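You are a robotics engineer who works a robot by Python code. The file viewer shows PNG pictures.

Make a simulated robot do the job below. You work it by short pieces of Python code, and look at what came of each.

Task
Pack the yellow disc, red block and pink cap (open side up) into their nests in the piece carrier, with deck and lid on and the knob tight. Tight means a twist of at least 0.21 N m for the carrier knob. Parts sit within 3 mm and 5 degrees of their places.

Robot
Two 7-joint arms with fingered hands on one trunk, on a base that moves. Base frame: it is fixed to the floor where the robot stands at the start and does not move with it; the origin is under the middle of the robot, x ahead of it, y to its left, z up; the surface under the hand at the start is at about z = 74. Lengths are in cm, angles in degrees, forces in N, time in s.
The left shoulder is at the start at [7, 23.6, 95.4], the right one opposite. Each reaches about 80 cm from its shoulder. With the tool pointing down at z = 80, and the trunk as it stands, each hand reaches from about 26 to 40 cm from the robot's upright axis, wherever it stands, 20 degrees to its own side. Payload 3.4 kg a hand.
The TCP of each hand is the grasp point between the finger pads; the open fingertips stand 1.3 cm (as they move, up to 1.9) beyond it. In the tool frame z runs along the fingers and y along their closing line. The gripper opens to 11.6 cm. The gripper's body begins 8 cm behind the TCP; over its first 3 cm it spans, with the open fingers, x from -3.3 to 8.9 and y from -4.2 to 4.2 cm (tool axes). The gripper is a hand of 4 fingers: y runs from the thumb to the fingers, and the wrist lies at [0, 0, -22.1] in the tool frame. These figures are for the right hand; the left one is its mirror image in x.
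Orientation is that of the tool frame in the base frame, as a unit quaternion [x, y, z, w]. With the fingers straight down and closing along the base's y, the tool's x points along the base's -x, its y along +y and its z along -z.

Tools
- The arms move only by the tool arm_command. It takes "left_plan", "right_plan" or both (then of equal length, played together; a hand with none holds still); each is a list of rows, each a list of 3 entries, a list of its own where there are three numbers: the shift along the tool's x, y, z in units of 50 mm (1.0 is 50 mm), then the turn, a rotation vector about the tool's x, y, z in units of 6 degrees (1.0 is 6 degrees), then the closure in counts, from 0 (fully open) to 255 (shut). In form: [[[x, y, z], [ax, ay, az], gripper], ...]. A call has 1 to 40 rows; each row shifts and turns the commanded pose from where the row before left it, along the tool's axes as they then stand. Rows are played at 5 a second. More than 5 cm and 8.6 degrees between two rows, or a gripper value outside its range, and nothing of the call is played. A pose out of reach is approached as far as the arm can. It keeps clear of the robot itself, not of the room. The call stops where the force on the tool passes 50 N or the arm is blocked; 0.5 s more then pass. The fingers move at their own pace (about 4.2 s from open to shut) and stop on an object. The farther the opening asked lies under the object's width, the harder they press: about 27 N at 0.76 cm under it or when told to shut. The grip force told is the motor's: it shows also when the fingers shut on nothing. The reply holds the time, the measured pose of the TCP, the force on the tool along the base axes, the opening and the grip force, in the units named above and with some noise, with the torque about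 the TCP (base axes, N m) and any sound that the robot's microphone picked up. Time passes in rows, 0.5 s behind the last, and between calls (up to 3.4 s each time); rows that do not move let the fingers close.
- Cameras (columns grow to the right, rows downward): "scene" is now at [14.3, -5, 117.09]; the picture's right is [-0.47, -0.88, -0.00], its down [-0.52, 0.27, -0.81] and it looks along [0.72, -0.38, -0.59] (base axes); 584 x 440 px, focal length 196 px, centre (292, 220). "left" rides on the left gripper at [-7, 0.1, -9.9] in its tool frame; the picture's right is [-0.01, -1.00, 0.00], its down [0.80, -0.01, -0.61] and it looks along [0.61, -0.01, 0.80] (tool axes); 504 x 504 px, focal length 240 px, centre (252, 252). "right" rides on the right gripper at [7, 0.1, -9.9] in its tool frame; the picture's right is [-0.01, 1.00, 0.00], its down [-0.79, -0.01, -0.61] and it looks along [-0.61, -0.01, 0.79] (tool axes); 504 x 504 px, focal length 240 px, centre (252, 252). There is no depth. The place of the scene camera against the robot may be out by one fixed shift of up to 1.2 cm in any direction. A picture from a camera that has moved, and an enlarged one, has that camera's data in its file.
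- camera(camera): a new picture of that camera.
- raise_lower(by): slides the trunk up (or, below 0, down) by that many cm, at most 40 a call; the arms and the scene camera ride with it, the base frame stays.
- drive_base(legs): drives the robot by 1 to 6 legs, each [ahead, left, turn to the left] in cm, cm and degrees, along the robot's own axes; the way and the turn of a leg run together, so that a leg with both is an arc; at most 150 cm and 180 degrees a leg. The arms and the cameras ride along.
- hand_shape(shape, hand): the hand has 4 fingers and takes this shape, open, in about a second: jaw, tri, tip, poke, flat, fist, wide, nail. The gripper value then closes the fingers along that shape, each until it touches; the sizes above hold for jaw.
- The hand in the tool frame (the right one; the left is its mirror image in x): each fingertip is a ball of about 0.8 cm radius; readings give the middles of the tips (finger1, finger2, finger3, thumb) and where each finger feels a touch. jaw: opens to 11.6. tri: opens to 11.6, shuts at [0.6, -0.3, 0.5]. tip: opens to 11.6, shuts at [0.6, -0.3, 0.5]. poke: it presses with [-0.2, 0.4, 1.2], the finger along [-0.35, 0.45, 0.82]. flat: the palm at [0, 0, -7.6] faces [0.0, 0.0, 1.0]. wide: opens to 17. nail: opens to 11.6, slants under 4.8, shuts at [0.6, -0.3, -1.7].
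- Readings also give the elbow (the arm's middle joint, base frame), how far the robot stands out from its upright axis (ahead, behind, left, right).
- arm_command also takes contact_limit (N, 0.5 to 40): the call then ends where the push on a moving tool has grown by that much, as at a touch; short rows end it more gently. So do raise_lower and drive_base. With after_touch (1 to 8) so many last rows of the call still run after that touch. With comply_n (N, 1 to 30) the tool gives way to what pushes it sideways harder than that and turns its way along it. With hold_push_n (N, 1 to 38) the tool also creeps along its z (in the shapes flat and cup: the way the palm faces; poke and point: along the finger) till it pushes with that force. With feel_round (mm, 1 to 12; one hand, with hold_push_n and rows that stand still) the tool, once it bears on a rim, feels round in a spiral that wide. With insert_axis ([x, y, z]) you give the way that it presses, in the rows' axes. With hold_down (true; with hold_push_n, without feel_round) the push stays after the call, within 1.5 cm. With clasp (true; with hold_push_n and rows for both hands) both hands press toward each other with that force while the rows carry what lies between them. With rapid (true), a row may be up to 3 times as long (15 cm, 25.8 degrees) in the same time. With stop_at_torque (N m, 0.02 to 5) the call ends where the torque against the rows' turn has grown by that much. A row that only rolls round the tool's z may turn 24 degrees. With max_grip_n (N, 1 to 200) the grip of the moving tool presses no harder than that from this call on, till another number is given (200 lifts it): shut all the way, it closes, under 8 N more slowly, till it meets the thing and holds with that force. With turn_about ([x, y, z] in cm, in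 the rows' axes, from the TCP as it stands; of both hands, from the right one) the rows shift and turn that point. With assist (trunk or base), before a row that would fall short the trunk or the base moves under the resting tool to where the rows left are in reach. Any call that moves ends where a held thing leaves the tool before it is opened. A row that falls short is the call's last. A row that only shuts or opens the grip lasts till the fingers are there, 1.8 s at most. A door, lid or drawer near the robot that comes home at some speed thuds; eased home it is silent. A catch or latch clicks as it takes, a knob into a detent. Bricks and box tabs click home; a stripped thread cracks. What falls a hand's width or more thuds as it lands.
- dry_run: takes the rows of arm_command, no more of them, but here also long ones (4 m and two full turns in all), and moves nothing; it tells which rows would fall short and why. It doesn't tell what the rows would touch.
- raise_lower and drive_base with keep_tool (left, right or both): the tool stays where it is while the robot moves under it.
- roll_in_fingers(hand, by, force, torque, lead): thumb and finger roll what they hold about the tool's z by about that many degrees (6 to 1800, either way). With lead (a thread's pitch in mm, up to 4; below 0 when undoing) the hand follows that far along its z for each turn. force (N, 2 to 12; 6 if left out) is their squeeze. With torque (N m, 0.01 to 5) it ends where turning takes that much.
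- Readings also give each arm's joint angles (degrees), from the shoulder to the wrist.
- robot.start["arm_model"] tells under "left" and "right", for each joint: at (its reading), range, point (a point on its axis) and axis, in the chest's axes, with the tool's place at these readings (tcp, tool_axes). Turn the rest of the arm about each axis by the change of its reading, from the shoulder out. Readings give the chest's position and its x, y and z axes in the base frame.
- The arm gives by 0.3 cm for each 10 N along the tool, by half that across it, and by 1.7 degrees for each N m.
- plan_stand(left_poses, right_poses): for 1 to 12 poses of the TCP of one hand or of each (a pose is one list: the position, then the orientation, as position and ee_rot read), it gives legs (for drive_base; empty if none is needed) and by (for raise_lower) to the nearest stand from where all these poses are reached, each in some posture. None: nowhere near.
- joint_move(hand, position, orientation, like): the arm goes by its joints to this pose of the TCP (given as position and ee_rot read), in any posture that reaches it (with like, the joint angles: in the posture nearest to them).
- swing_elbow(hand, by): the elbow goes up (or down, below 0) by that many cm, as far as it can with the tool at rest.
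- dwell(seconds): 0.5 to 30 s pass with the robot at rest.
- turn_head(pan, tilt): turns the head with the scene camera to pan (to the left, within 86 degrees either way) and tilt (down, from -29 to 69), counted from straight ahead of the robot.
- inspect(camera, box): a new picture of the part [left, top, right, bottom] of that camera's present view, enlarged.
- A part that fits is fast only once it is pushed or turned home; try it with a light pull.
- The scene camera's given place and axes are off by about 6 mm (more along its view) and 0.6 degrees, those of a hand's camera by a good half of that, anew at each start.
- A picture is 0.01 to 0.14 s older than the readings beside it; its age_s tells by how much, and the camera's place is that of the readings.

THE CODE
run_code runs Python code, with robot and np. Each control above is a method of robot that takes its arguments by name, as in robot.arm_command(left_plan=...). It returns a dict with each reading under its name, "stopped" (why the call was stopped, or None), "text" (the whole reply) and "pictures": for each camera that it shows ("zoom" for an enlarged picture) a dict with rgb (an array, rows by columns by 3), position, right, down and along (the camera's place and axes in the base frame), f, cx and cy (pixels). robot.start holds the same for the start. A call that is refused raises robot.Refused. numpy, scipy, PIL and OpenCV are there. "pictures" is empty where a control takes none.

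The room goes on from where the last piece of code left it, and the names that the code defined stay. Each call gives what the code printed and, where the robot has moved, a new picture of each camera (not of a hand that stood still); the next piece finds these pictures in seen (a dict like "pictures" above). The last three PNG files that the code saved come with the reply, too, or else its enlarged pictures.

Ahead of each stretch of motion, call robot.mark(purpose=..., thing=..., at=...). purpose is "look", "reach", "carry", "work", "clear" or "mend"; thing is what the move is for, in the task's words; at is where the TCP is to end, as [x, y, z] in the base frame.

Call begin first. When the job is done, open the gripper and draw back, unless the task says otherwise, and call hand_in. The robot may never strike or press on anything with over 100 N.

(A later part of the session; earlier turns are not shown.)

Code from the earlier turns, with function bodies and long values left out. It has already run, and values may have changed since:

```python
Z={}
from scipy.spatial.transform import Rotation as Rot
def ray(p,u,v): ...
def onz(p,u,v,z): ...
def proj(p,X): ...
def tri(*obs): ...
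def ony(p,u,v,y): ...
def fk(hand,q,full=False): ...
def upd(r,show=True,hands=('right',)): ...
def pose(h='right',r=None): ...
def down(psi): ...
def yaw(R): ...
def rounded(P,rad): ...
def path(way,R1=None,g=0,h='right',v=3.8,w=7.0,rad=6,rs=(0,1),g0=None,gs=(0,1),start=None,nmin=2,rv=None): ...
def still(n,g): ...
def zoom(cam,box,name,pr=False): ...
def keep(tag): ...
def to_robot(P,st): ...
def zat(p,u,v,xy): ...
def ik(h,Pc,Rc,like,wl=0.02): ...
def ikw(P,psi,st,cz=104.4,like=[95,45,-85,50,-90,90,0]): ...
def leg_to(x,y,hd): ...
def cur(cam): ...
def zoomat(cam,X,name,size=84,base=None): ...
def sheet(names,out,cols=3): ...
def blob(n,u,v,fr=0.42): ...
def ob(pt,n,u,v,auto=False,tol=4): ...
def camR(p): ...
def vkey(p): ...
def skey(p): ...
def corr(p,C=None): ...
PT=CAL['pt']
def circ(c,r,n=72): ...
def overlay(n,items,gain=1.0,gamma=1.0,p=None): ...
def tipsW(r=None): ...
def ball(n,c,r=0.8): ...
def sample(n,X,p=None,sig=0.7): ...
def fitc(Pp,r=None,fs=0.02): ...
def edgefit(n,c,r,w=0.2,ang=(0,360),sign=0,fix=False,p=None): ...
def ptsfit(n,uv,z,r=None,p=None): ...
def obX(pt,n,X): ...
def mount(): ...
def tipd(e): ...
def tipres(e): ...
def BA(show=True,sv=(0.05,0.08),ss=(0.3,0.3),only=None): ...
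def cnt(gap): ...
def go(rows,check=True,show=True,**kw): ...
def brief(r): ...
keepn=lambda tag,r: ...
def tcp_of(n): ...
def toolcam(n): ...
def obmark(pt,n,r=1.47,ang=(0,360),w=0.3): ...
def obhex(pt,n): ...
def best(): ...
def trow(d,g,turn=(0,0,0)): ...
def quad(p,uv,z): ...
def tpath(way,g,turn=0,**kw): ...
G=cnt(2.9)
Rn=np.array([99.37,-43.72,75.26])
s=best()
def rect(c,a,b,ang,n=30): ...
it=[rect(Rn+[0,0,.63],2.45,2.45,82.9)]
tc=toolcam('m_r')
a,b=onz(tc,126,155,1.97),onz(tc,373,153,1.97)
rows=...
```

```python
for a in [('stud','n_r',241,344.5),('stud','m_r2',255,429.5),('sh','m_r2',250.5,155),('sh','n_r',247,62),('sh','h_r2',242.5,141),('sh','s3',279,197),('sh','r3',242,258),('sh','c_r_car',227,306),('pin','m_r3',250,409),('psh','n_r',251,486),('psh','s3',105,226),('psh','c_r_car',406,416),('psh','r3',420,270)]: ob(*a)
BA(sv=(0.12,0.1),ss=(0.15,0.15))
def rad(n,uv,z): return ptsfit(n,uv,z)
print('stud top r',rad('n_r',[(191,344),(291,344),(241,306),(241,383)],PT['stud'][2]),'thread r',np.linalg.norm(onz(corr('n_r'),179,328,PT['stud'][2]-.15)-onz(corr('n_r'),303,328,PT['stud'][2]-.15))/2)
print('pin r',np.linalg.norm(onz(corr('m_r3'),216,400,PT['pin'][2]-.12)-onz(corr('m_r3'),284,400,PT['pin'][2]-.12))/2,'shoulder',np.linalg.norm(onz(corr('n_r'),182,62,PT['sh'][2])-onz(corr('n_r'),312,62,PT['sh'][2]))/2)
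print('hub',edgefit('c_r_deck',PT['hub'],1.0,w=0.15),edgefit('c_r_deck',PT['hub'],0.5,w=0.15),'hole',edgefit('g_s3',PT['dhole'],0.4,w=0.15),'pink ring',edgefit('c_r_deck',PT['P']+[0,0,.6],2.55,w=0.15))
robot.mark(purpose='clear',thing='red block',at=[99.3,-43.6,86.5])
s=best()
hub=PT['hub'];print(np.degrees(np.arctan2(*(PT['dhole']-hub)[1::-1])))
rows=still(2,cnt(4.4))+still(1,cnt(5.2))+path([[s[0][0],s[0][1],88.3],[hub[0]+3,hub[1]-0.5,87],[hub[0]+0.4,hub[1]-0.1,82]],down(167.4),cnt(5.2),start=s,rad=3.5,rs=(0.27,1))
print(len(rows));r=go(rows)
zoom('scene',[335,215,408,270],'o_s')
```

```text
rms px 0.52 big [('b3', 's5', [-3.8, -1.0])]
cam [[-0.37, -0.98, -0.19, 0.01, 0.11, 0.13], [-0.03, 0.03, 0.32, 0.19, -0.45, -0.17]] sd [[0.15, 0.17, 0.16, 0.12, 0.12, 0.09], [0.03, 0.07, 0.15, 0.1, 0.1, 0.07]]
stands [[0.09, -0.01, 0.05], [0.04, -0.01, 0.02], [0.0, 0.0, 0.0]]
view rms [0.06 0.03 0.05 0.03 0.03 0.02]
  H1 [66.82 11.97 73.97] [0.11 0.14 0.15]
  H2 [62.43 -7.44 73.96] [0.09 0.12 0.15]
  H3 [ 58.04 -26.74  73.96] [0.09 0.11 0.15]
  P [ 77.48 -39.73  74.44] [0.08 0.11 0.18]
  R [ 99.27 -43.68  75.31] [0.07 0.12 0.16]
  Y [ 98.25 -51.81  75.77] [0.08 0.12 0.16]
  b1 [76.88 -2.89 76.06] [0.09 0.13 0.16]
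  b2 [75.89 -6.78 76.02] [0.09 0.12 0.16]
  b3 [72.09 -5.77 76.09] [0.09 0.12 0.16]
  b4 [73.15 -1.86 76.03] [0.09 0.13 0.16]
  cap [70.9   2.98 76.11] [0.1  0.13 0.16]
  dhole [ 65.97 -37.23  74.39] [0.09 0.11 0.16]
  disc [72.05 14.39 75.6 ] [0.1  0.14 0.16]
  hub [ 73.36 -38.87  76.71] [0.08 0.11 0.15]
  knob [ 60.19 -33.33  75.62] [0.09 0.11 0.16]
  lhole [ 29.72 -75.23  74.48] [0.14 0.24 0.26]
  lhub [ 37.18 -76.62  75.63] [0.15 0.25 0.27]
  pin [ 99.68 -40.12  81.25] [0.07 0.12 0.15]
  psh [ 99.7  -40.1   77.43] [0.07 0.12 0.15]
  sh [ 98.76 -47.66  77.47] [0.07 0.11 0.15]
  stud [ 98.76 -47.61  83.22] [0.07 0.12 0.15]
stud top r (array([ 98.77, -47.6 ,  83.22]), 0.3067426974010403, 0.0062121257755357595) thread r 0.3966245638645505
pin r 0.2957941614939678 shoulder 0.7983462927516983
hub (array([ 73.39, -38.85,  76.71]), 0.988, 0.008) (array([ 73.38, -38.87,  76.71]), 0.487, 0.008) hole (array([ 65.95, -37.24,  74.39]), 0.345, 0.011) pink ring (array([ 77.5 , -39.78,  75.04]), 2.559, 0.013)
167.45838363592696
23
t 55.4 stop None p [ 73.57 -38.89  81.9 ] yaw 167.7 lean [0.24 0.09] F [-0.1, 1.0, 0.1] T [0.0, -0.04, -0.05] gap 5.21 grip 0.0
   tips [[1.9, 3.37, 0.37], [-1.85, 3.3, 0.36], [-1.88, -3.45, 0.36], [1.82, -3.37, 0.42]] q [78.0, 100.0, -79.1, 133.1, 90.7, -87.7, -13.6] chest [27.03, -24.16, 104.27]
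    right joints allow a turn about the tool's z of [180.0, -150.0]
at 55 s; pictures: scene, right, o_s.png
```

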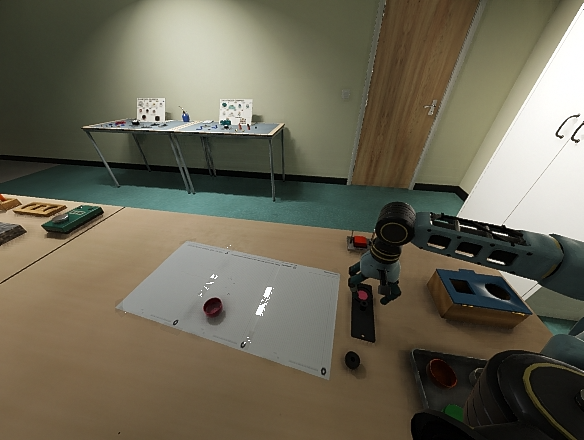

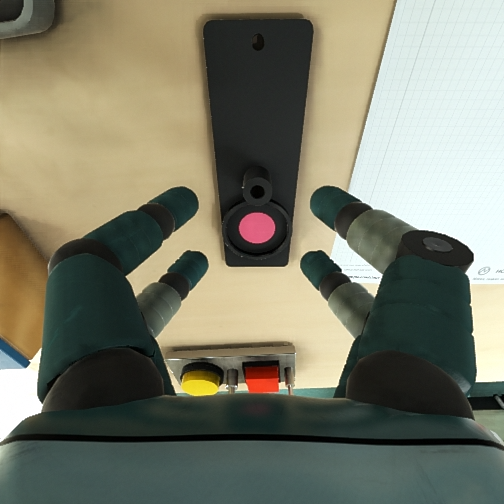

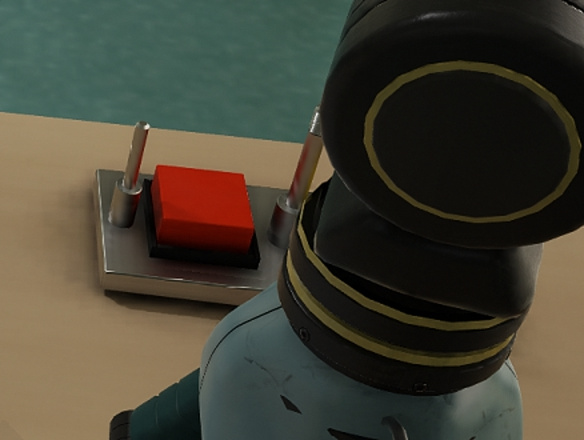

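```python
keep('O')
zoom('right',[205,160,315,270],'o_r');zoom('right',[200,5,315,120],'o_r2')
robot.mark(purpose='reach',thing='deck',at=[73.9,-39.0,76.4])
r=upd(robot.hand_shape(shape='tri',hand='right'),False);brief(r)
zoom('right',[205,160,315,270],'p_r');zoom('right',[200,5,315,120],'p_r2')
sheet([overlay(n,[],gamma=0.55) for n in('p_r','p_r2')],'o1')
```

```text
t 56.3 stop None p [ 73.55 -38.9   81.89] yaw 167.8 lean [0.24 0.09] F [-0.1, 0.5, 0.3] T [-0.03, 0.03, -0.04] gap 11.6 grip 0.0
   tips [[1.95, 6.52, 0.48], [-1.94, 6.52, 0.55], [-1.9, -6.48, 0.55], [1.79, -6.55, 0.55]] q [78.0, 100.1, -79.1, 133.1, 90.7, -87.7, -13.6] chest [27.02, -24.16, 104.27]
at 56 s; pictures: scene, right, p_r.png, p_r2.png, o1.png
```

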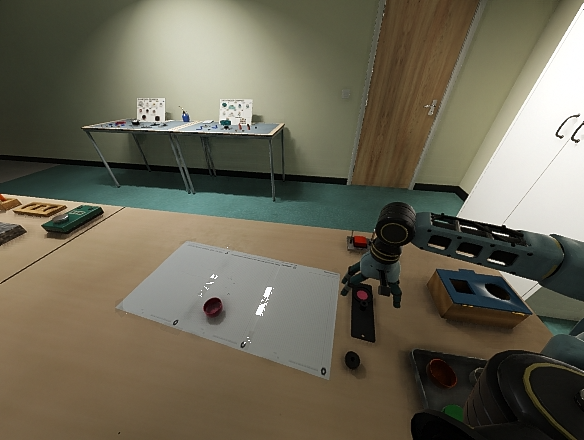

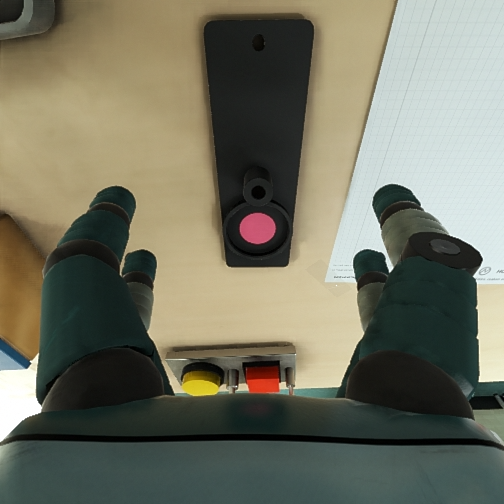

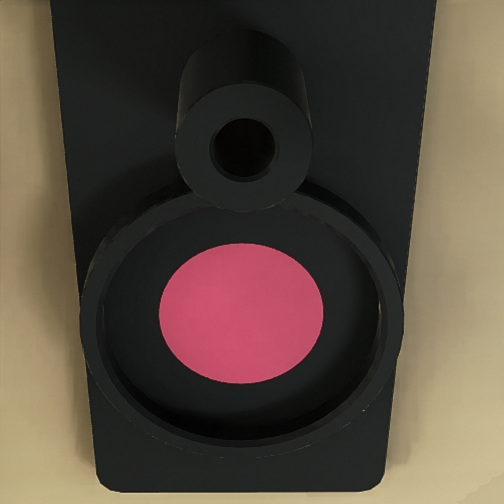

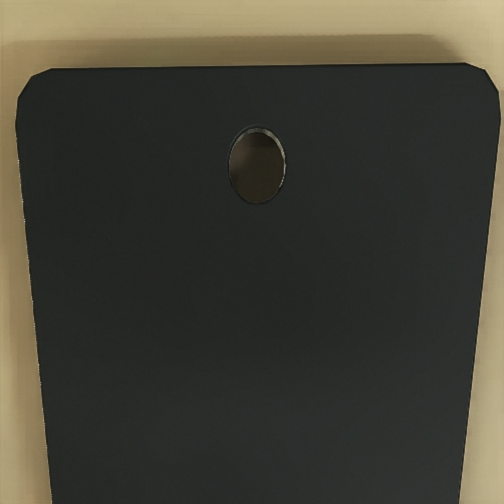

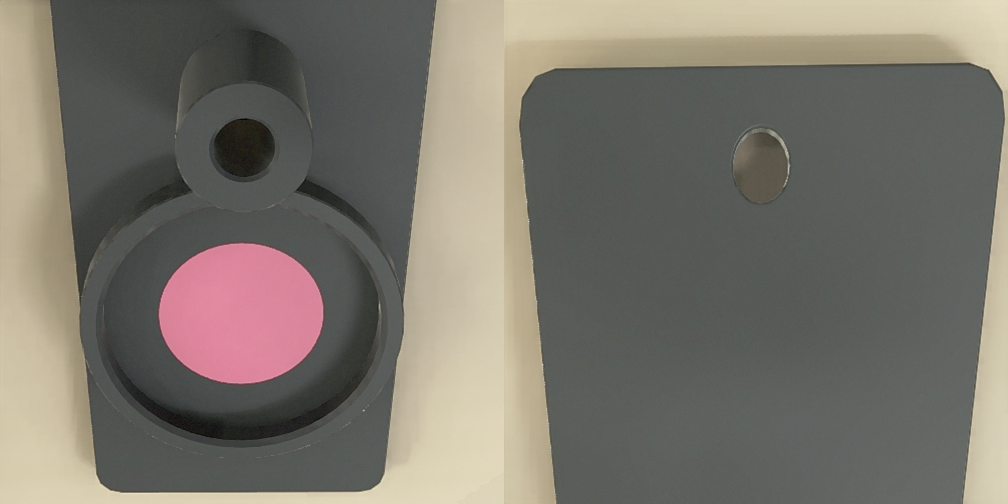

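```python
def deckT(n1,n2,z):
    t1,t2=toolcam(n1),toolcam(n2)
    return t1,t2
t1,t2=toolcam('p_r'),toolcam('p_r2')
for z in (5.1,5.2,5.3):
    h=ptsfit('p_r',[(175,147),(313,147),(244,81),(244,211)],z,None,t1);m=edgefit('p_r',onz(t1,241,314,z+2.28),1.5,w=0.15,p=t1);k=ptsfit('p_r2',[(227,165),(287,165),(257,127),(257,204)],z+2.3,None,t2)
    print(z,h,m,k,np.linalg.norm((h[0]-k[0])[:2]),np.linalg.norm((m[0]-k[0])[:2]))
print(np.linalg.norm((PT['P']-PT['dhole'])[:2]))
h=ptsfit('p_r',[(175,147),(313,147),(244,81),(244,211)],5.2,None,t1)[0]
rows=tpath([[h[0]-0.5,h[1],4.3]],cnt(4.0),g0=20,v=0.45)+still(2,cnt(4.0))
r=go(rows)
zoom('right',[165,150,345,330],'q_r')
```

```text
5.1 (array([0.5 , 0.26, 5.1 ]), 0.9757241597304244, 0.003072703438258606) (array([-3.7 ,  0.26,  7.38]), 1.488, 0.003) (array([8.  , 0.26, 7.4 ]), 0.3624339035636845, 0.005677332198097823) 7.503505415786198 11.703458396386832
5.2 (array([0.46, 0.26, 5.2 ]), 0.982334422768771, 0.003093518787592675) (array([-3.76,  0.26,  7.48]), 1.497, 0.002) (array([8.01, 0.26, 7.5 ]), 0.36455828300033205, 0.005710592852468027) 7.553255094071705 11.772278258582983
5.3 (array([0.41, 0.26, 5.3 ]), 0.9889446858163645, 0.003114334107245209) (array([-3.82,  0.26,  7.58]), 1.505, 0.003) (array([8.02, 0.27, 7.6 ]), 0.36668266261537347, 0.005743853131929516) 7.603004783949832 11.841155390732677
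11.777774958936869
t 60.9 stop None p [ 73.68 -38.77  77.69] yaw 167.8 lean [0.24 0.09] F [1.1, 0.8, -0.2] T [-0.02, 0.01, -0.01] gap 4.0 grip 0.0
   tips [[1.89, 2.84, 0.36], [-1.86, 2.86, 0.4], [-1.93, -2.77, 0.55], [1.79, -2.79, 0.53]] q [73.1, 98.3, -83.3, 132.0, 84.9, -80.8, -12.6] chest [27.02, -24.16, 104.27]
    right_mean force [-0.35, 0.08, -0.16]
    right joints allow a turn about the tool's z of [180.0, -160.0]
at 61 s; pictures: scene, right, q_r.png
```

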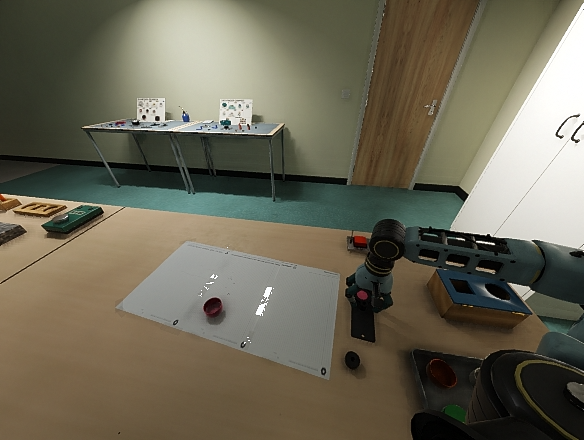

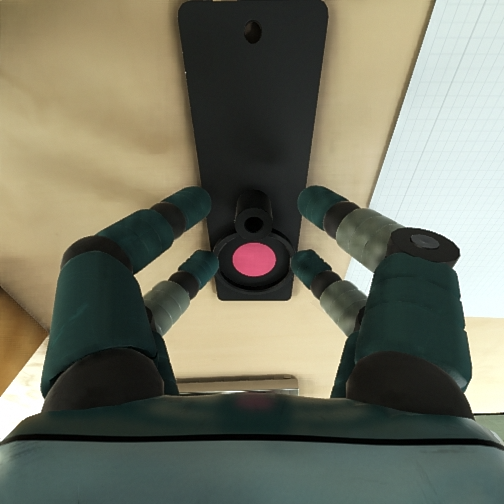

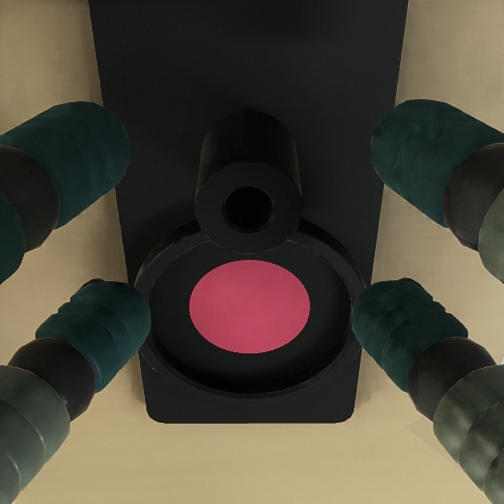

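```python
zoom('right',[210,0,294,84],'q_r2')
t1,t2=toolcam('q_r'),toolcam('q_r2')
z=1.0
for it in range(3):
    m=edgefit('q_r',onz(t1,250,307,z+2.28),1.5,w=0.15,p=t1);z=(z+2.28+9.66)*1.5/m[1]-9.66-2.28
h=ptsfit('q_r',[(195,208),(302,208),(248,253),(248,163)],z,None,t1);print(z,m,h)
hx=(h[0][0]+m[0][0]+4.22)/2;hy=(h[0][1]+m[0][1])/2
d=np.array([hx+1.82,hy,z+0.25]);print(d)
G=cnt(1.25)
robot.mark(purpose='reach',thing='deck',at=[71.5,-38.5,76.45])
r=go(tpath([d],cnt(2.9),g0=cnt(4.0),gs=(0.5,1),v=1.0))
zoom('right',[180,170,330,320],'r_r')
t1=toolcam('r_r');m=edgefit('r_r',[-6.04,0,2.03],1.5,w=0.3,ang=(90,270),p=t1);print(m)
sheet([overlay('r_r',[circ([-1.82,0,-0.25],0.99)],gamma=0.55,p=t1)],'o1')
```

```text
1.0259318637274535 (array([-3.74, -0.03,  3.31]), 1.5, 0.005) (array([ 0.47, -0.03,  1.03]), 0.9703861027670632, 0.013914007606496193)
[ 2.29 -0.03  1.28]
t 62.8 stop None p [ 71.42 -38.27  76.37] yaw 167.8 lean [0.24 0.09] F [1.0, 0.2, 0.5] T [0.01, 0.03, -0.01] gap 2.8 grip 0.1
   tips [[1.89, 2.1, 0.5], [-1.9, 2.19, 0.47], [-1.9, -2.21, 0.44], [1.69, -2.32, 0.53]] q [71.0, 99.3, -84.9, 136.5, 81.9, -78.3, -8.7] chest [27.02, -24.16, 104.27]
    right joints allow a turn about the tool's z of [180.0, -160.0]
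(array([-6.17, -0.02,  2.03]), 1.515, 0.003)
at 63 s; pictures: scene, right, q_r2.png, r_r.png, o1.png
```

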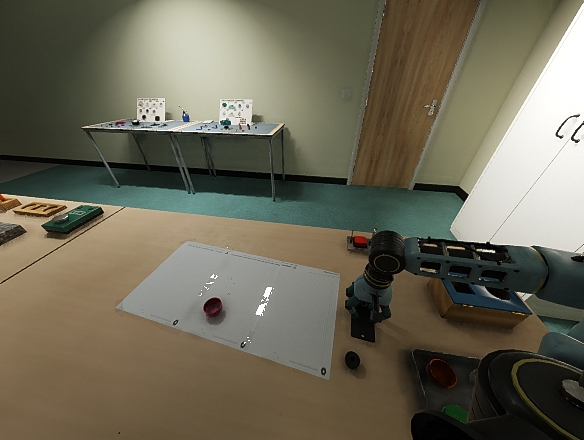

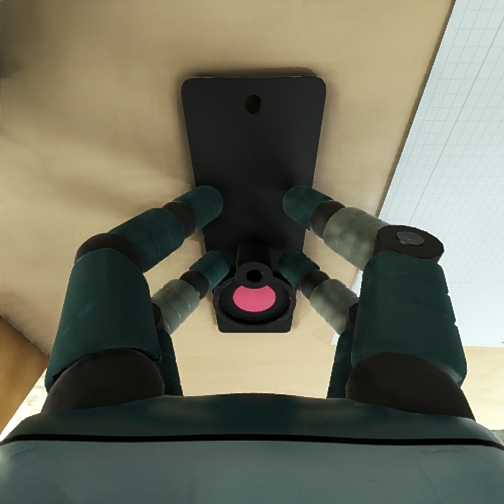

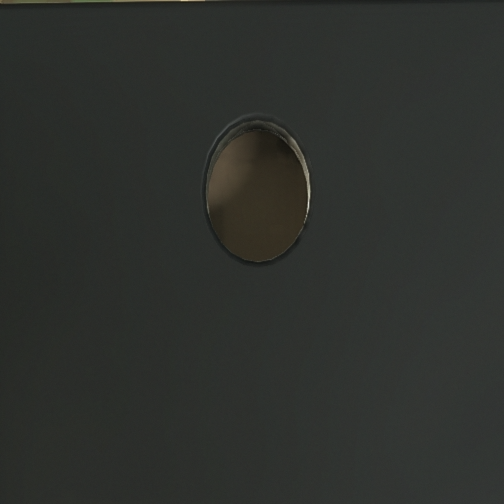

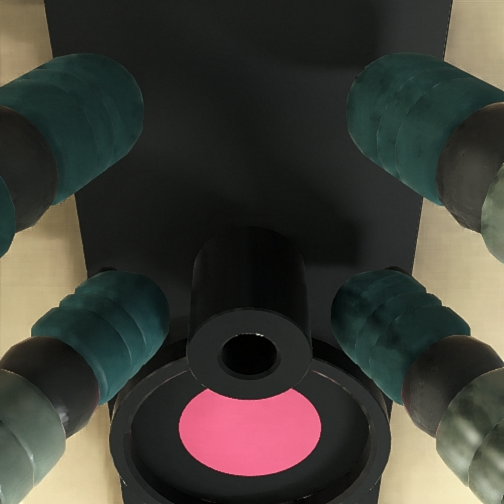

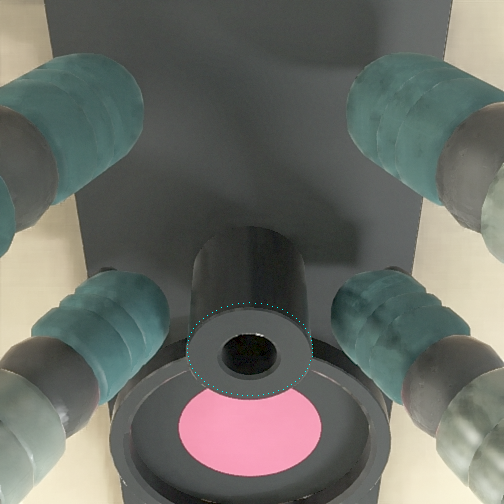

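```python
zoom('right',[175,65,335,225],'r_r2')
r=go(still(6,G),max_grip_n=16)
zoom('right',[180,170,330,320],'s_r');zoom('right',[175,65,335,225],'s_r2')
sheet([overlay('s_r',[circ([-1.82,0,-0.25],0.99)],gamma=0.55,p=toolcam('s_r')),overlay('s_r2',[],gamma=0.55)],'o1')
```

```text
t 65.4 stop None p [ 71.46 -38.31  76.38] yaw 167.8 lean [0.24 0.09] F [-1.2, -0.4, -0.5] T [0.01, 0.0, 0.0] gap 1.27 grip 0.0
   tips [[1.91, 1.35, 0.45], [-1.98, 1.66, 0.54], [-1.96, -1.55, 0.44], [1.79, -1.36, 0.43]] q [71.0, 99.4, -84.9, 136.4, 81.9, -78.3, -8.8] chest [27.01, -24.15, 104.27]
    right_mean force [-0.14, -0.16, 0.35]
    right_touch [None, [-2.0, 1.02, 0.43], [-2.02, -0.78, 0.5], None]
    right joints allow a turn about the tool's z of [180.0, -160.0]
at 65 s; pictures: scene, right, s_r.png, s_r2.png, o1.png
```

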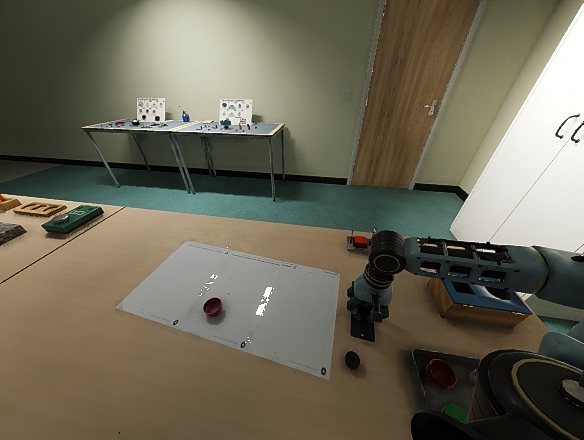

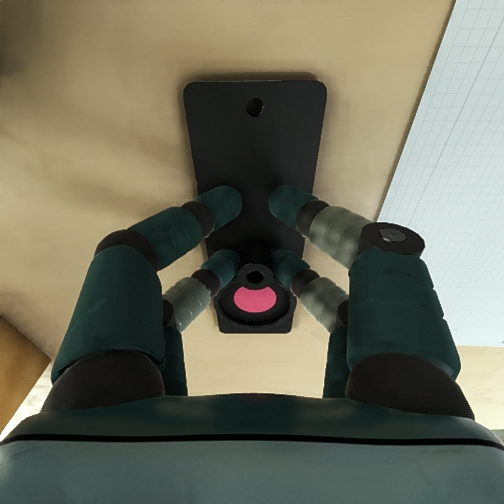

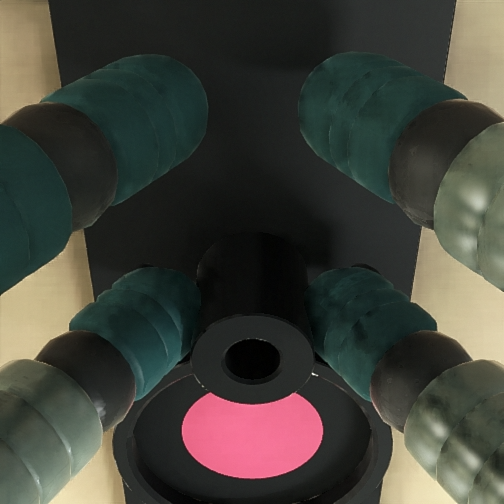

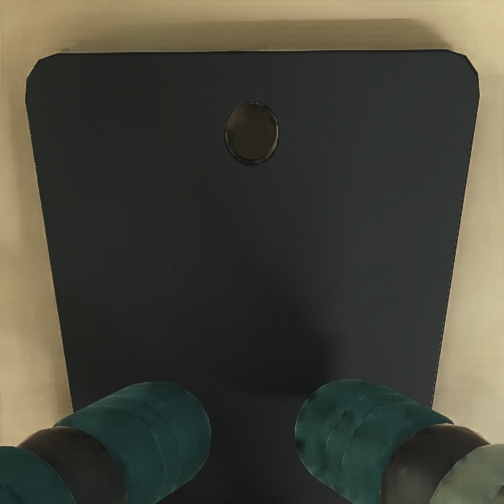

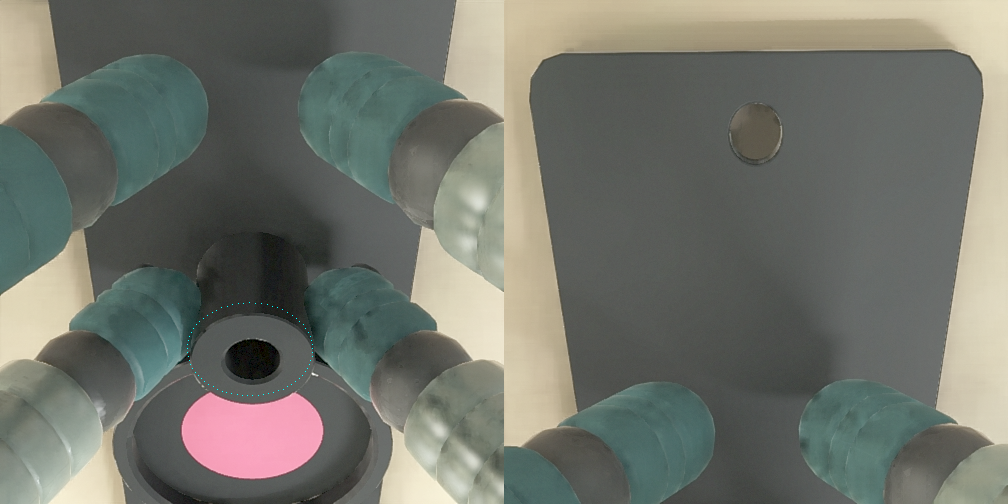

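```python
G=cnt(0.6)
r=go(still(4,G),max_grip_n=16)
zoom('right',[180,170,330,320],'t_r');zoom('right',[175,65,335,225],'t_r2')
sheet([overlay('t_r',[circ([-1.82,0,-0.25],0.99)],gamma=0.55,p=toolcam('t_r')),overlay('t_r2',[],gamma=0.55)],'o1')
```

```text
t 71.7 stop None p [ 71.44 -38.2   76.4 ] yaw 167.8 lean [0.24 0.09] F [0.1, -0.8, 0.5] T [0.01, 0.02, 0.0] gap 1.36 grip 16.3
   tips [[1.88, 1.03, 0.17], [-1.82, 0.9, 0.24], [-1.88, -0.81, 0.15], [1.73, -1.21, 0.26]] q [71.0, 99.4, -84.9, 136.3, 81.9, -78.2, -8.9] chest [27.02, -24.15, 104.27]
    right_mean force [0.03, 0.09, -0.08]
    right joints allow a turn about the tool's z of [180.0, -160.0]
at 72 s; pictures: scene, t_r.png, t_r2.png, o1.png
```

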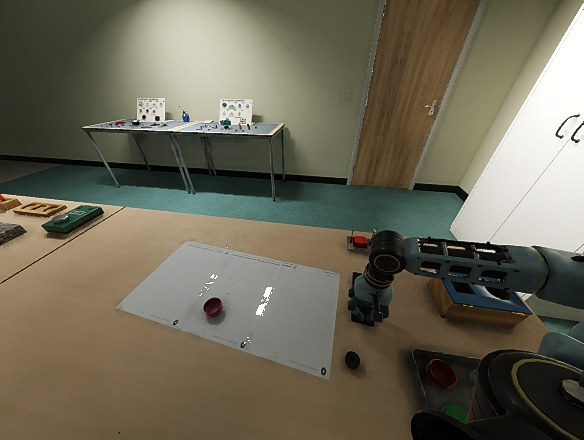

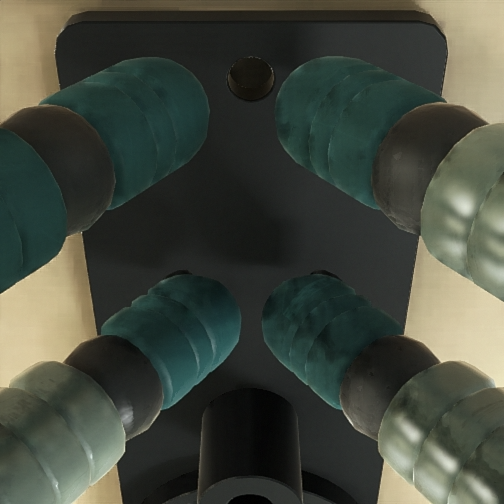

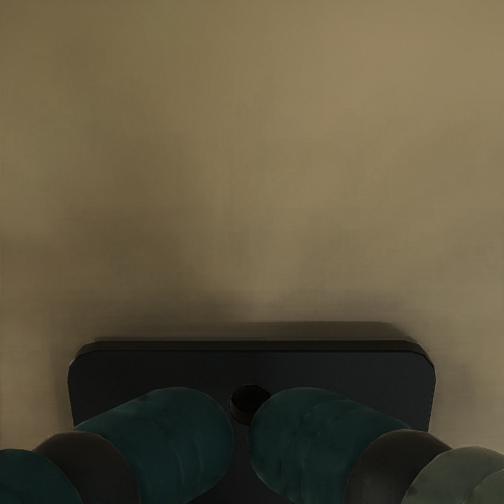

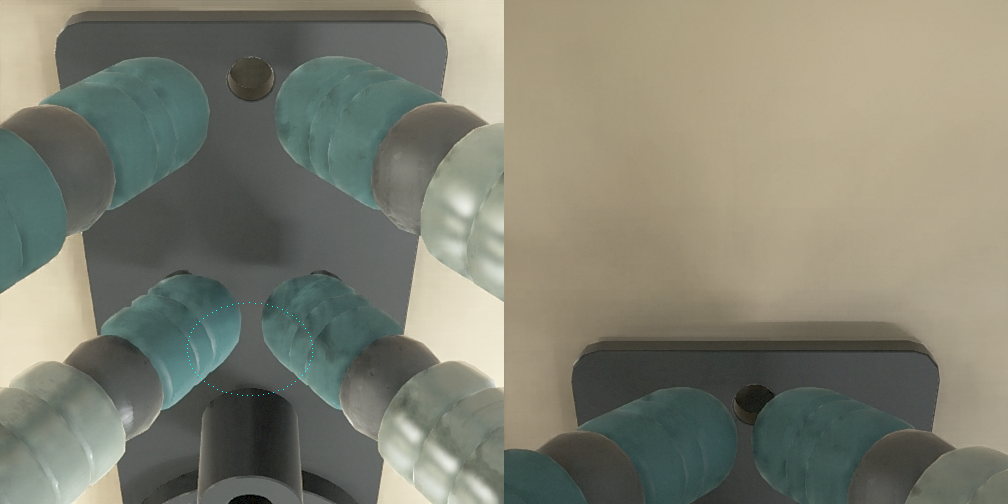

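```python
robot.mark(purpose='mend',thing='deck',at=[77.8,-39.8,74.2])
r=upd(robot.hand_shape(shape='nail',hand='right'),False);brief(r)
zoom('right',[160,165,360,365],'u_r');zoom('right',[210,270,300,360],'u_r2')
t1=toolcam('u_r2');
sheet([overlay('u_r',[],gamma=0.55),overlay('u_r2',[],gamma=0.55)],'o1')
for n,uv in [('t_r',(178,270)),('r_r',(105,267)),('j_r',(30,340)),('tip2',(147,170))]:
    o,d=ray(toolcam(n),*uv);print(n,'nail',o+d*(-1.9-o[0])/d[0],Z[n]['state']['right_fingertips'][2])
for n in ('f_r','g_r2','h_r','i_r'): c=edgefit(n,[0.15,0,0],2.46,w=0.12,ang=(70,290),p=toolcam(n));print(n,np.round(c[0],3).tolist(),c[1])
```

```text
t 72.8 stop None p [ 71.44 -38.2   76.4 ] yaw 167.8 lean [0.24 0.09] F [-0.3, 1.0, -0.2] T [0.01, 0.02, 0.0] gap 11.62 grip 0.1
   tips [[1.91, 6.2, 0.68], [-1.84, 6.14, 0.79], [-1.88, -6.31, 0.72], [1.84, -6.48, 0.61]] q [71.0, 99.4, -84.9, 136.3, 81.9, -78.2, -8.9] chest [27.02, -24.16, 104.27]
t_r nail [-1.9  -1.31  2.02] [-1.88, -0.81, 0.15]
r_r nail [-1.9  -2.65  2.12] [-1.9, -2.21, 0.44]
j_r nail [-1.9  -3.98  1.95] [-1.88, -3.4, 0.46]
tip2 nail [-1.9  -7.93  1.53] [-1.92, -6.59, 0.5]
f_r [0.177, -0.044, 0.0] 2.453
g_r2 [0.19, -0.048, 0.0] 2.456
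h_r [0.161, -0.068, 0.0] 2.46
i_r [0.169, -0.064, 0.0] 2.464
at 73 s; pictures: scene, right, u_r.png, u_r2.png, o1.png
```

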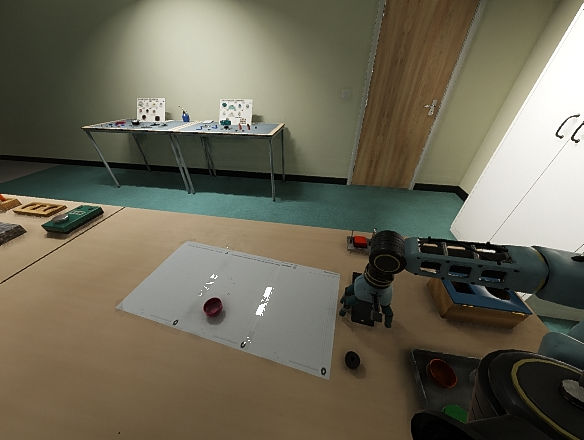

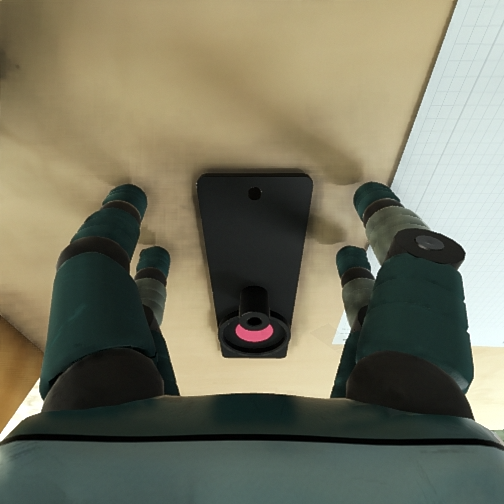

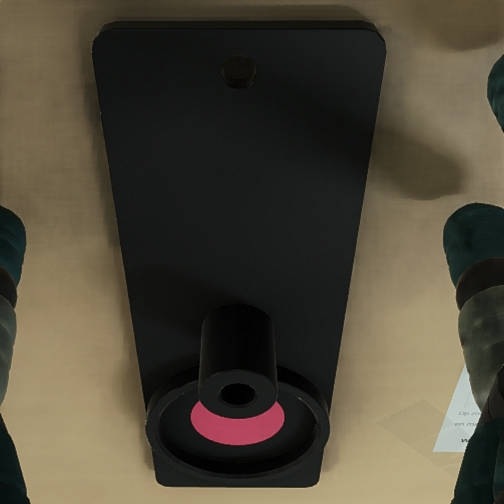

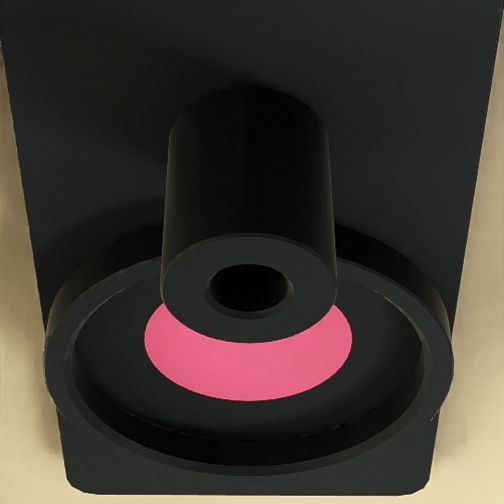

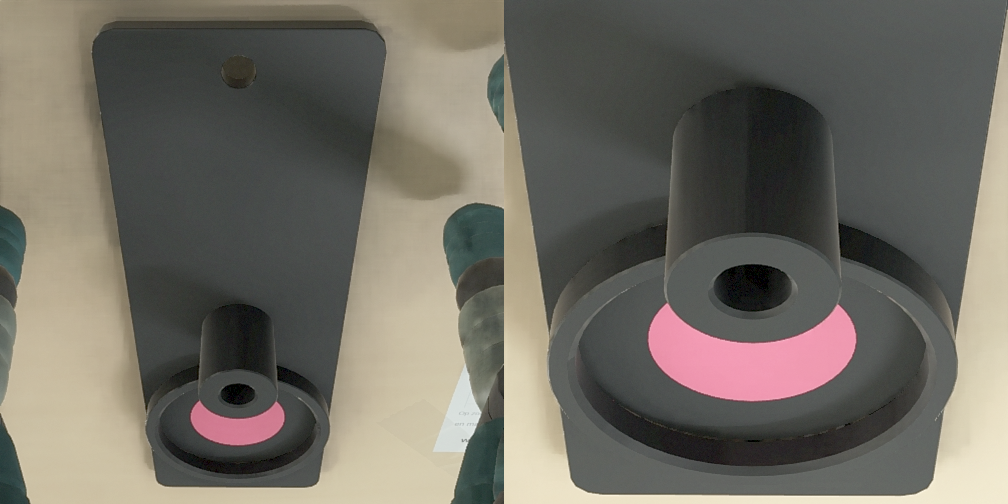

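```python
t1,t2=toolcam('u_r'),toolcam('u_r2')
zp=1.95
h=onz(t2,249,289,zp-2.3);k=onz(t1,238.5,72,zp);m=ptsfit('u_r2',[(145,338),(352,338),(248,401),(170,379),(327,379)],zp,None,t2)
print(h,k,m,np.linalg.norm((h-k)[:2]))
E=np.array([onz(t1,u,v,zp) for u,v in [(93,55),(386,55),(145,390),(331,390),(155,475),(320,475),(240,28),(238,487)]]);print(E,zat(t1,240,21,E[6]))
rows=tpath([[h[0]+0.1,h[1],0.0]],cnt(7.0),turn=np.degrees(np.arctan2((k-h)[1],(k-h)[0])),g0=10,v=1.1)+still(2,cnt(7.0))
r=go(rows)
zoom('right',[130,150,380,400],'v_r')
T=tipsW();zoomat('right',T[2],'v_r2',70);zoomat('scene',pose()[0],'v_s',60);zoomat('left',pose()[0],'v_l',84)
sheet([overlay(n,[],gamma=0.55) for n in('v_r','v_r2','v_s','v_l')],'o1',2)
```

```text
[-5.69 -0.01 -0.35] [1.78 0.03 1.95] (array([-10.01,  -0.04,   1.95]), 1.495751980514735, 0.0034846065583766794) 7.4797481397525605
[[  2.16  -2.89   1.95]
 [  2.13   2.97   1.95]
 [ -8.56  -2.89   1.95]
 [ -8.56   2.83   1.95]
 [-13.4   -3.     1.95]
 [-13.37   2.87   1.95]
 [  2.69   0.06   1.95]
 [-14.19  -0.05   1.95]] [2.69 0.06 2.35]
t 75.2 stop None p [ 76.98 -39.59  76.27] yaw 167.5 lean [ 0.11 -0.01] F [0.1, -0.5, -0.5] T [0.0, -0.05, 0.03] gap 7.03 grip 0.0
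   tips [[2.01, 4.2, 0.35], [-1.86, 4.22, 0.3], [-1.9, -4.3, 0.29], [1.87, -4.32, 0.33]] q [71.1, 95.2, -83.0, 123.9, 84.6, -79.2, -17.0] chest [27.03, -24.16, 104.27]
    right_mean force [0.16, -0.21, 0.35]
    right joints allow a turn about the tool's z of [180.0, -150.0]
at 75 s; pictures: scene, right, v_s.png, v_l.png, o1.png
```

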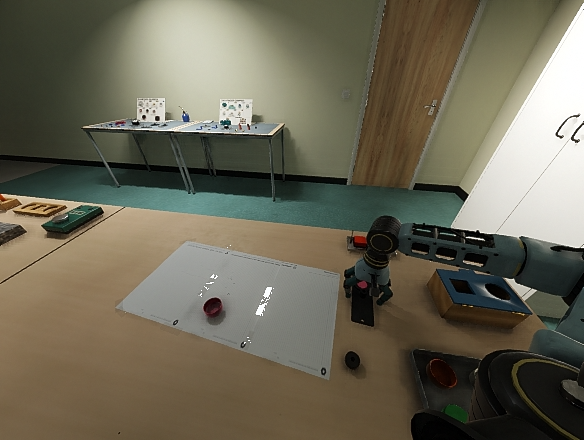

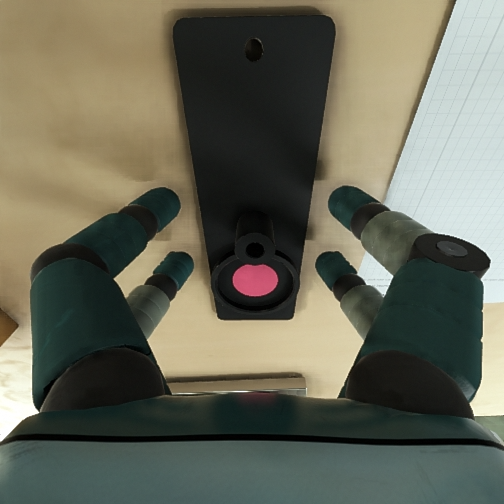

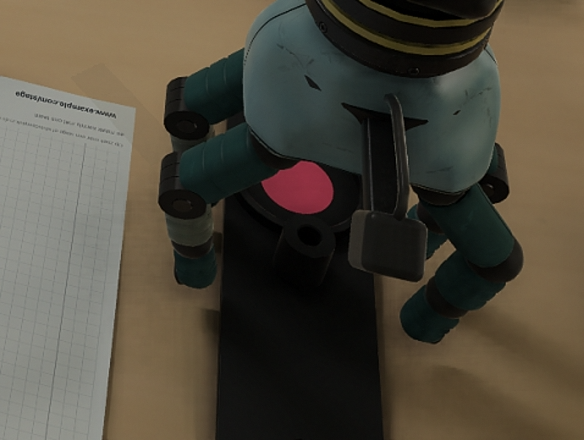

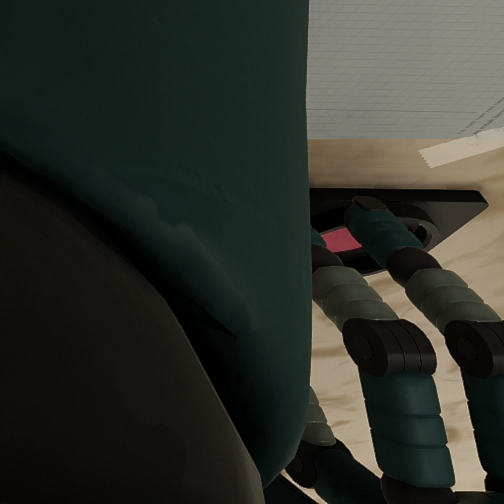

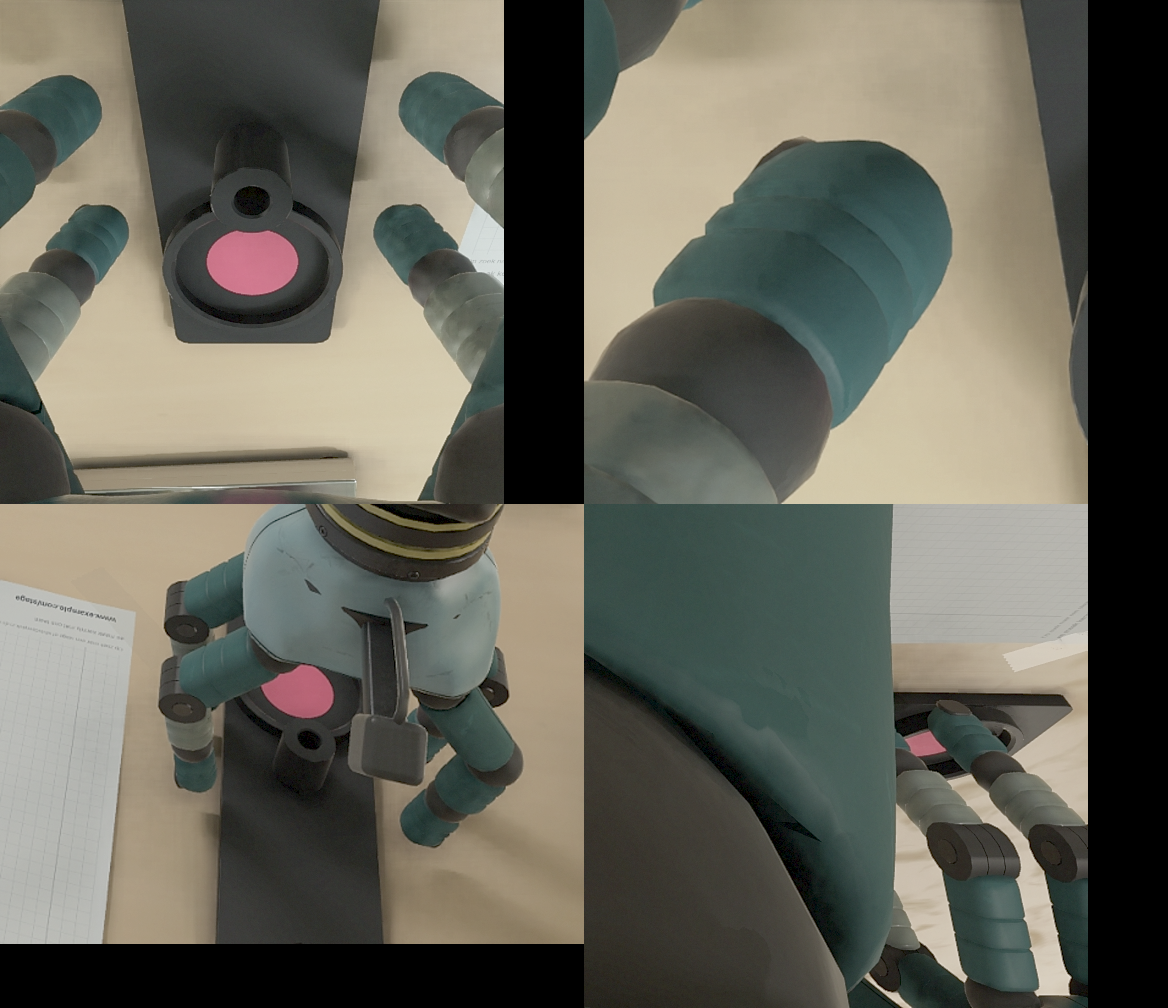

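```python
t1=toolcam('v_r');print(np.array([onz(t1,u,v,1.9) for u,v in [(124,0),(379,0),(163,230),(342,230)]]))
r=go([trow([0,0.02,0.25],cnt(6.4)),trow([0,0,0.3],cnt(5.9)),trow([0,0,0.3],cnt(5.6)),trow([0,0,0.15],cnt(5.6))])
T=tipsW();zoomat('right',T[2],'w_r2',70)
r=go(still(7,cnt(5.6)),hold_push_n=4)
zoom('right',[160,165,350,355],'w_r');T=tipsW();zoomat('right',T[2],'w_r3',70);zoomat('scene',T[3],'w_s',40);zoomat('left',T[1],'w_l',50)
sheet([overlay(n,[],gamma=0.55) for n in('w_r','w_r3','w_s','w_l')],'o1',2)
```

```text
[[ 3.94 -2.87  1.9 ]
 [ 3.9   2.93  1.9 ]
 [-2.89 -2.75  1.9 ]
 [-2.9   2.83  1.9 ]]
t 76.6 stop None p [ 77.01 -39.59  75.32] yaw 167.5 lean [ 0.11 -0.01] F [0.2, -0.5, 0.5] T [0.01, -0.02, -0.01] gap 5.42 grip 0.1
   tips [[1.88, 2.86, -0.93], [-1.9, 2.74, -0.83], [-1.89, -2.81, -0.99], [1.86, -3.06, -0.97]] q [70.0, 94.9, -83.9, 123.6, 83.5, -77.5, -16.7] chest [27.04, -24.15, 104.27]
    right joints allow a turn about the tool's z of [180.0, -150.0]
t 78.3 stop None p [ 77.21 -39.43  74.52] yaw 167.5 lean [ 0.11 -0.01] F [0.0, -0.4, -0.2] T [0.01, 0.01, 0.0] gap 5.61 grip 0.1
   tips [[1.83, 3.49, -0.91], [-1.93, 3.46, -0.92], [-1.94, -3.48, -0.95], [1.79, -3.48, -0.99]] q [69.1, 94.4, -84.5, 123.2, 82.6, -76.2, -16.5] chest [27.04, -24.15, 104.27]
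    right_mean force [0.06, 0.16, -0.29]
    right joints allow a turn about the tool's z of [180.0, -150.0]
at 78 s; pictures: scene, right, w_s.png, w_l.png, o1.png
```

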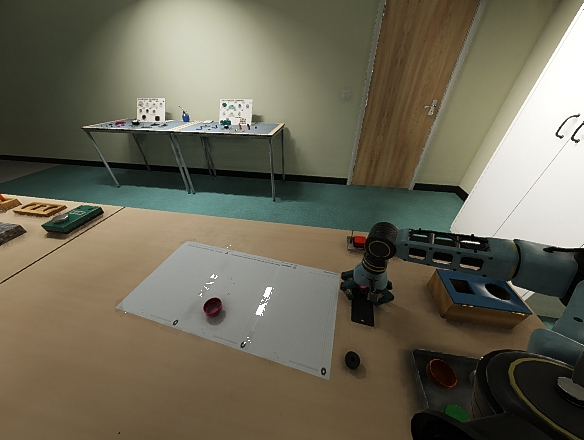

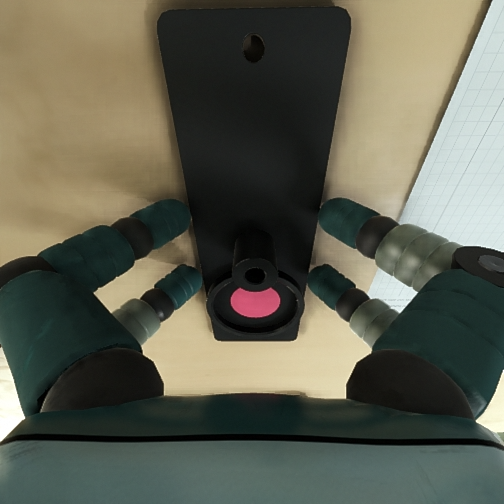

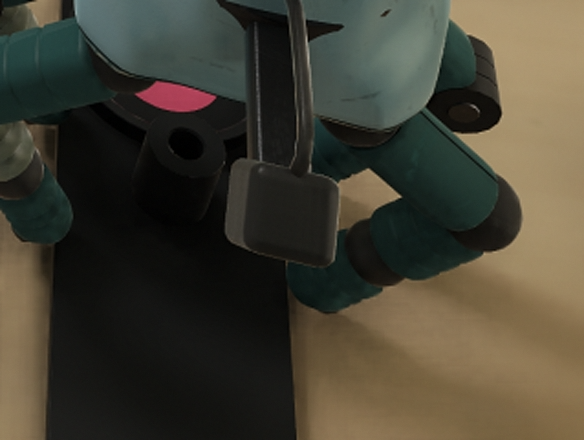

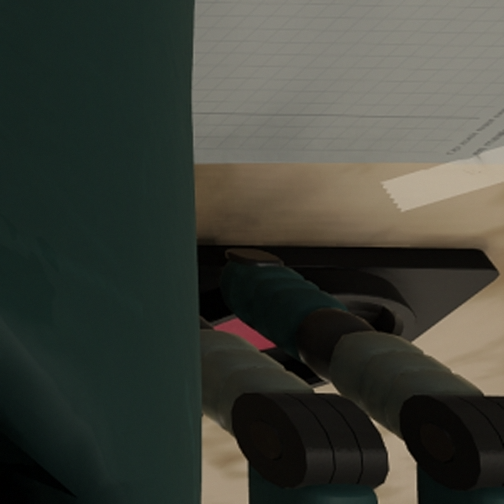

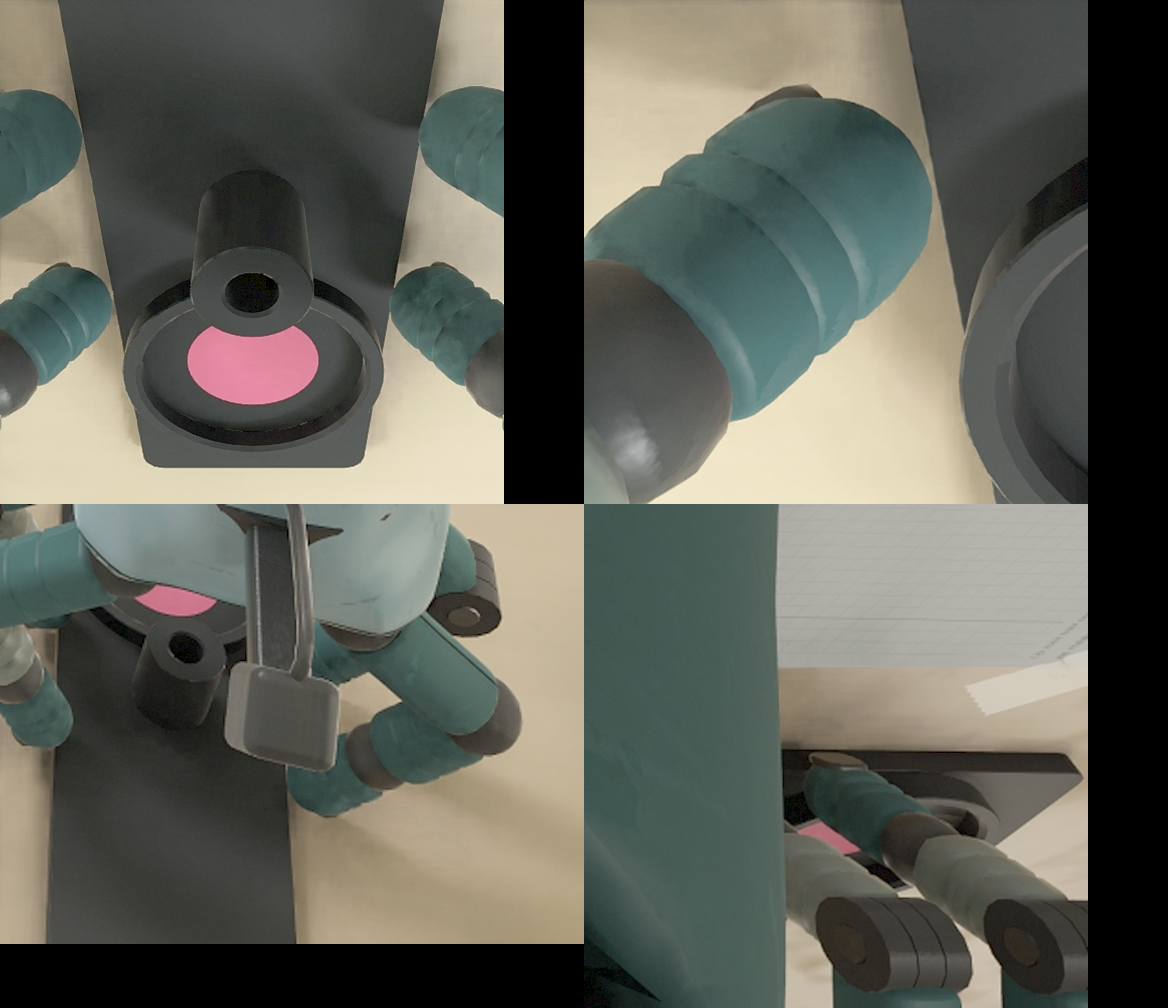

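```python
o,d=ray(toolcam('w_r3'),236,92);print('nail',[o+d*(x-o[0])/d[0] for x in(-1.9,-1.5)])
r=go(still(6,cnt(5.6)),hold_push_n=3)
T=tipsW();zoomat('right',T[2],'x_r0',70)
if r['right_wrist_force'][2]>1.2:
    G=cnt(3.6)
    r=go(still(5,G),hold_push_n=3,max_grip_n=6)
zoom('right',[160,165,350,355],'x_r');T=tipsW();zoomat('right',T[2],'x_r3',70);zoomat('scene',T[3],'x_s',40);zoomat('left',T[1],'x_l',50)
sheet([overlay(n,[],gamma=0.55) for n in('x_r','x_r3','x_s','x_l')],'o1',2)
```

```text
nail [array([-1.9 , -3.83,  0.67]), array([-1.5 , -3.65,  0.2 ])]
t 79.8 stop None p [ 77.05 -39.54  74.08] yaw 167.4 lean [ 0.11 -0.01] F [0.1, -0.4, 2.7] T [-0.04, -0.01, 0.03] gap 5.57 grip 0.0
   tips [[1.83, 3.49, -0.91], [-1.93, 3.46, -0.92], [-1.94, -3.48, -0.95], [1.79, -3.48, -0.99]] q [68.6, 94.0, -84.9, 122.9, 82.2, -75.5, -16.4] chest [27.01, -24.15, 104.28]
    right_mean force [0.03, -0.03, 0.58]
    right_touch [[1.92, 2.9, -0.38], [-1.78, 2.94, -0.4], [-1.77, -3.24, -0.23], [1.88, -2.97, -0.31]]
    right joints allow a turn about the tool's z of [180.0, -150.0]
t 81.0 stop None p [ 77.07 -39.5   74.2 ] yaw 167.4 lean [ 0.11 -0.01] F [-1.0, 0.8, 3.5] T [0.02, -0.05, 0.01] gap 5.23 grip 5.9
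   tips [[1.94, 2.85, -1.14], [-1.83, 2.85, -1.13], [-1.85, -3.04, -0.96], [1.76, -2.98, -1.05]] q [68.7, 94.0, -84.7, 122.9, 82.2, -75.8, -16.3] chest [27.0, -24.17, 104.17]
    right_mean force [-0.5, -0.08, 5.52]
    right_touch [[1.75, 2.94, -0.27], [-2.06, 2.9, -0.21], [-1.71, -2.98, -0.26], [1.29, -3.03, -0.26]]
    right joints allow a turn about the tool's z of [180.0, -150.0]
at 81 s; pictures: scene, right, x_s.png, x_l.png, o1.png
```

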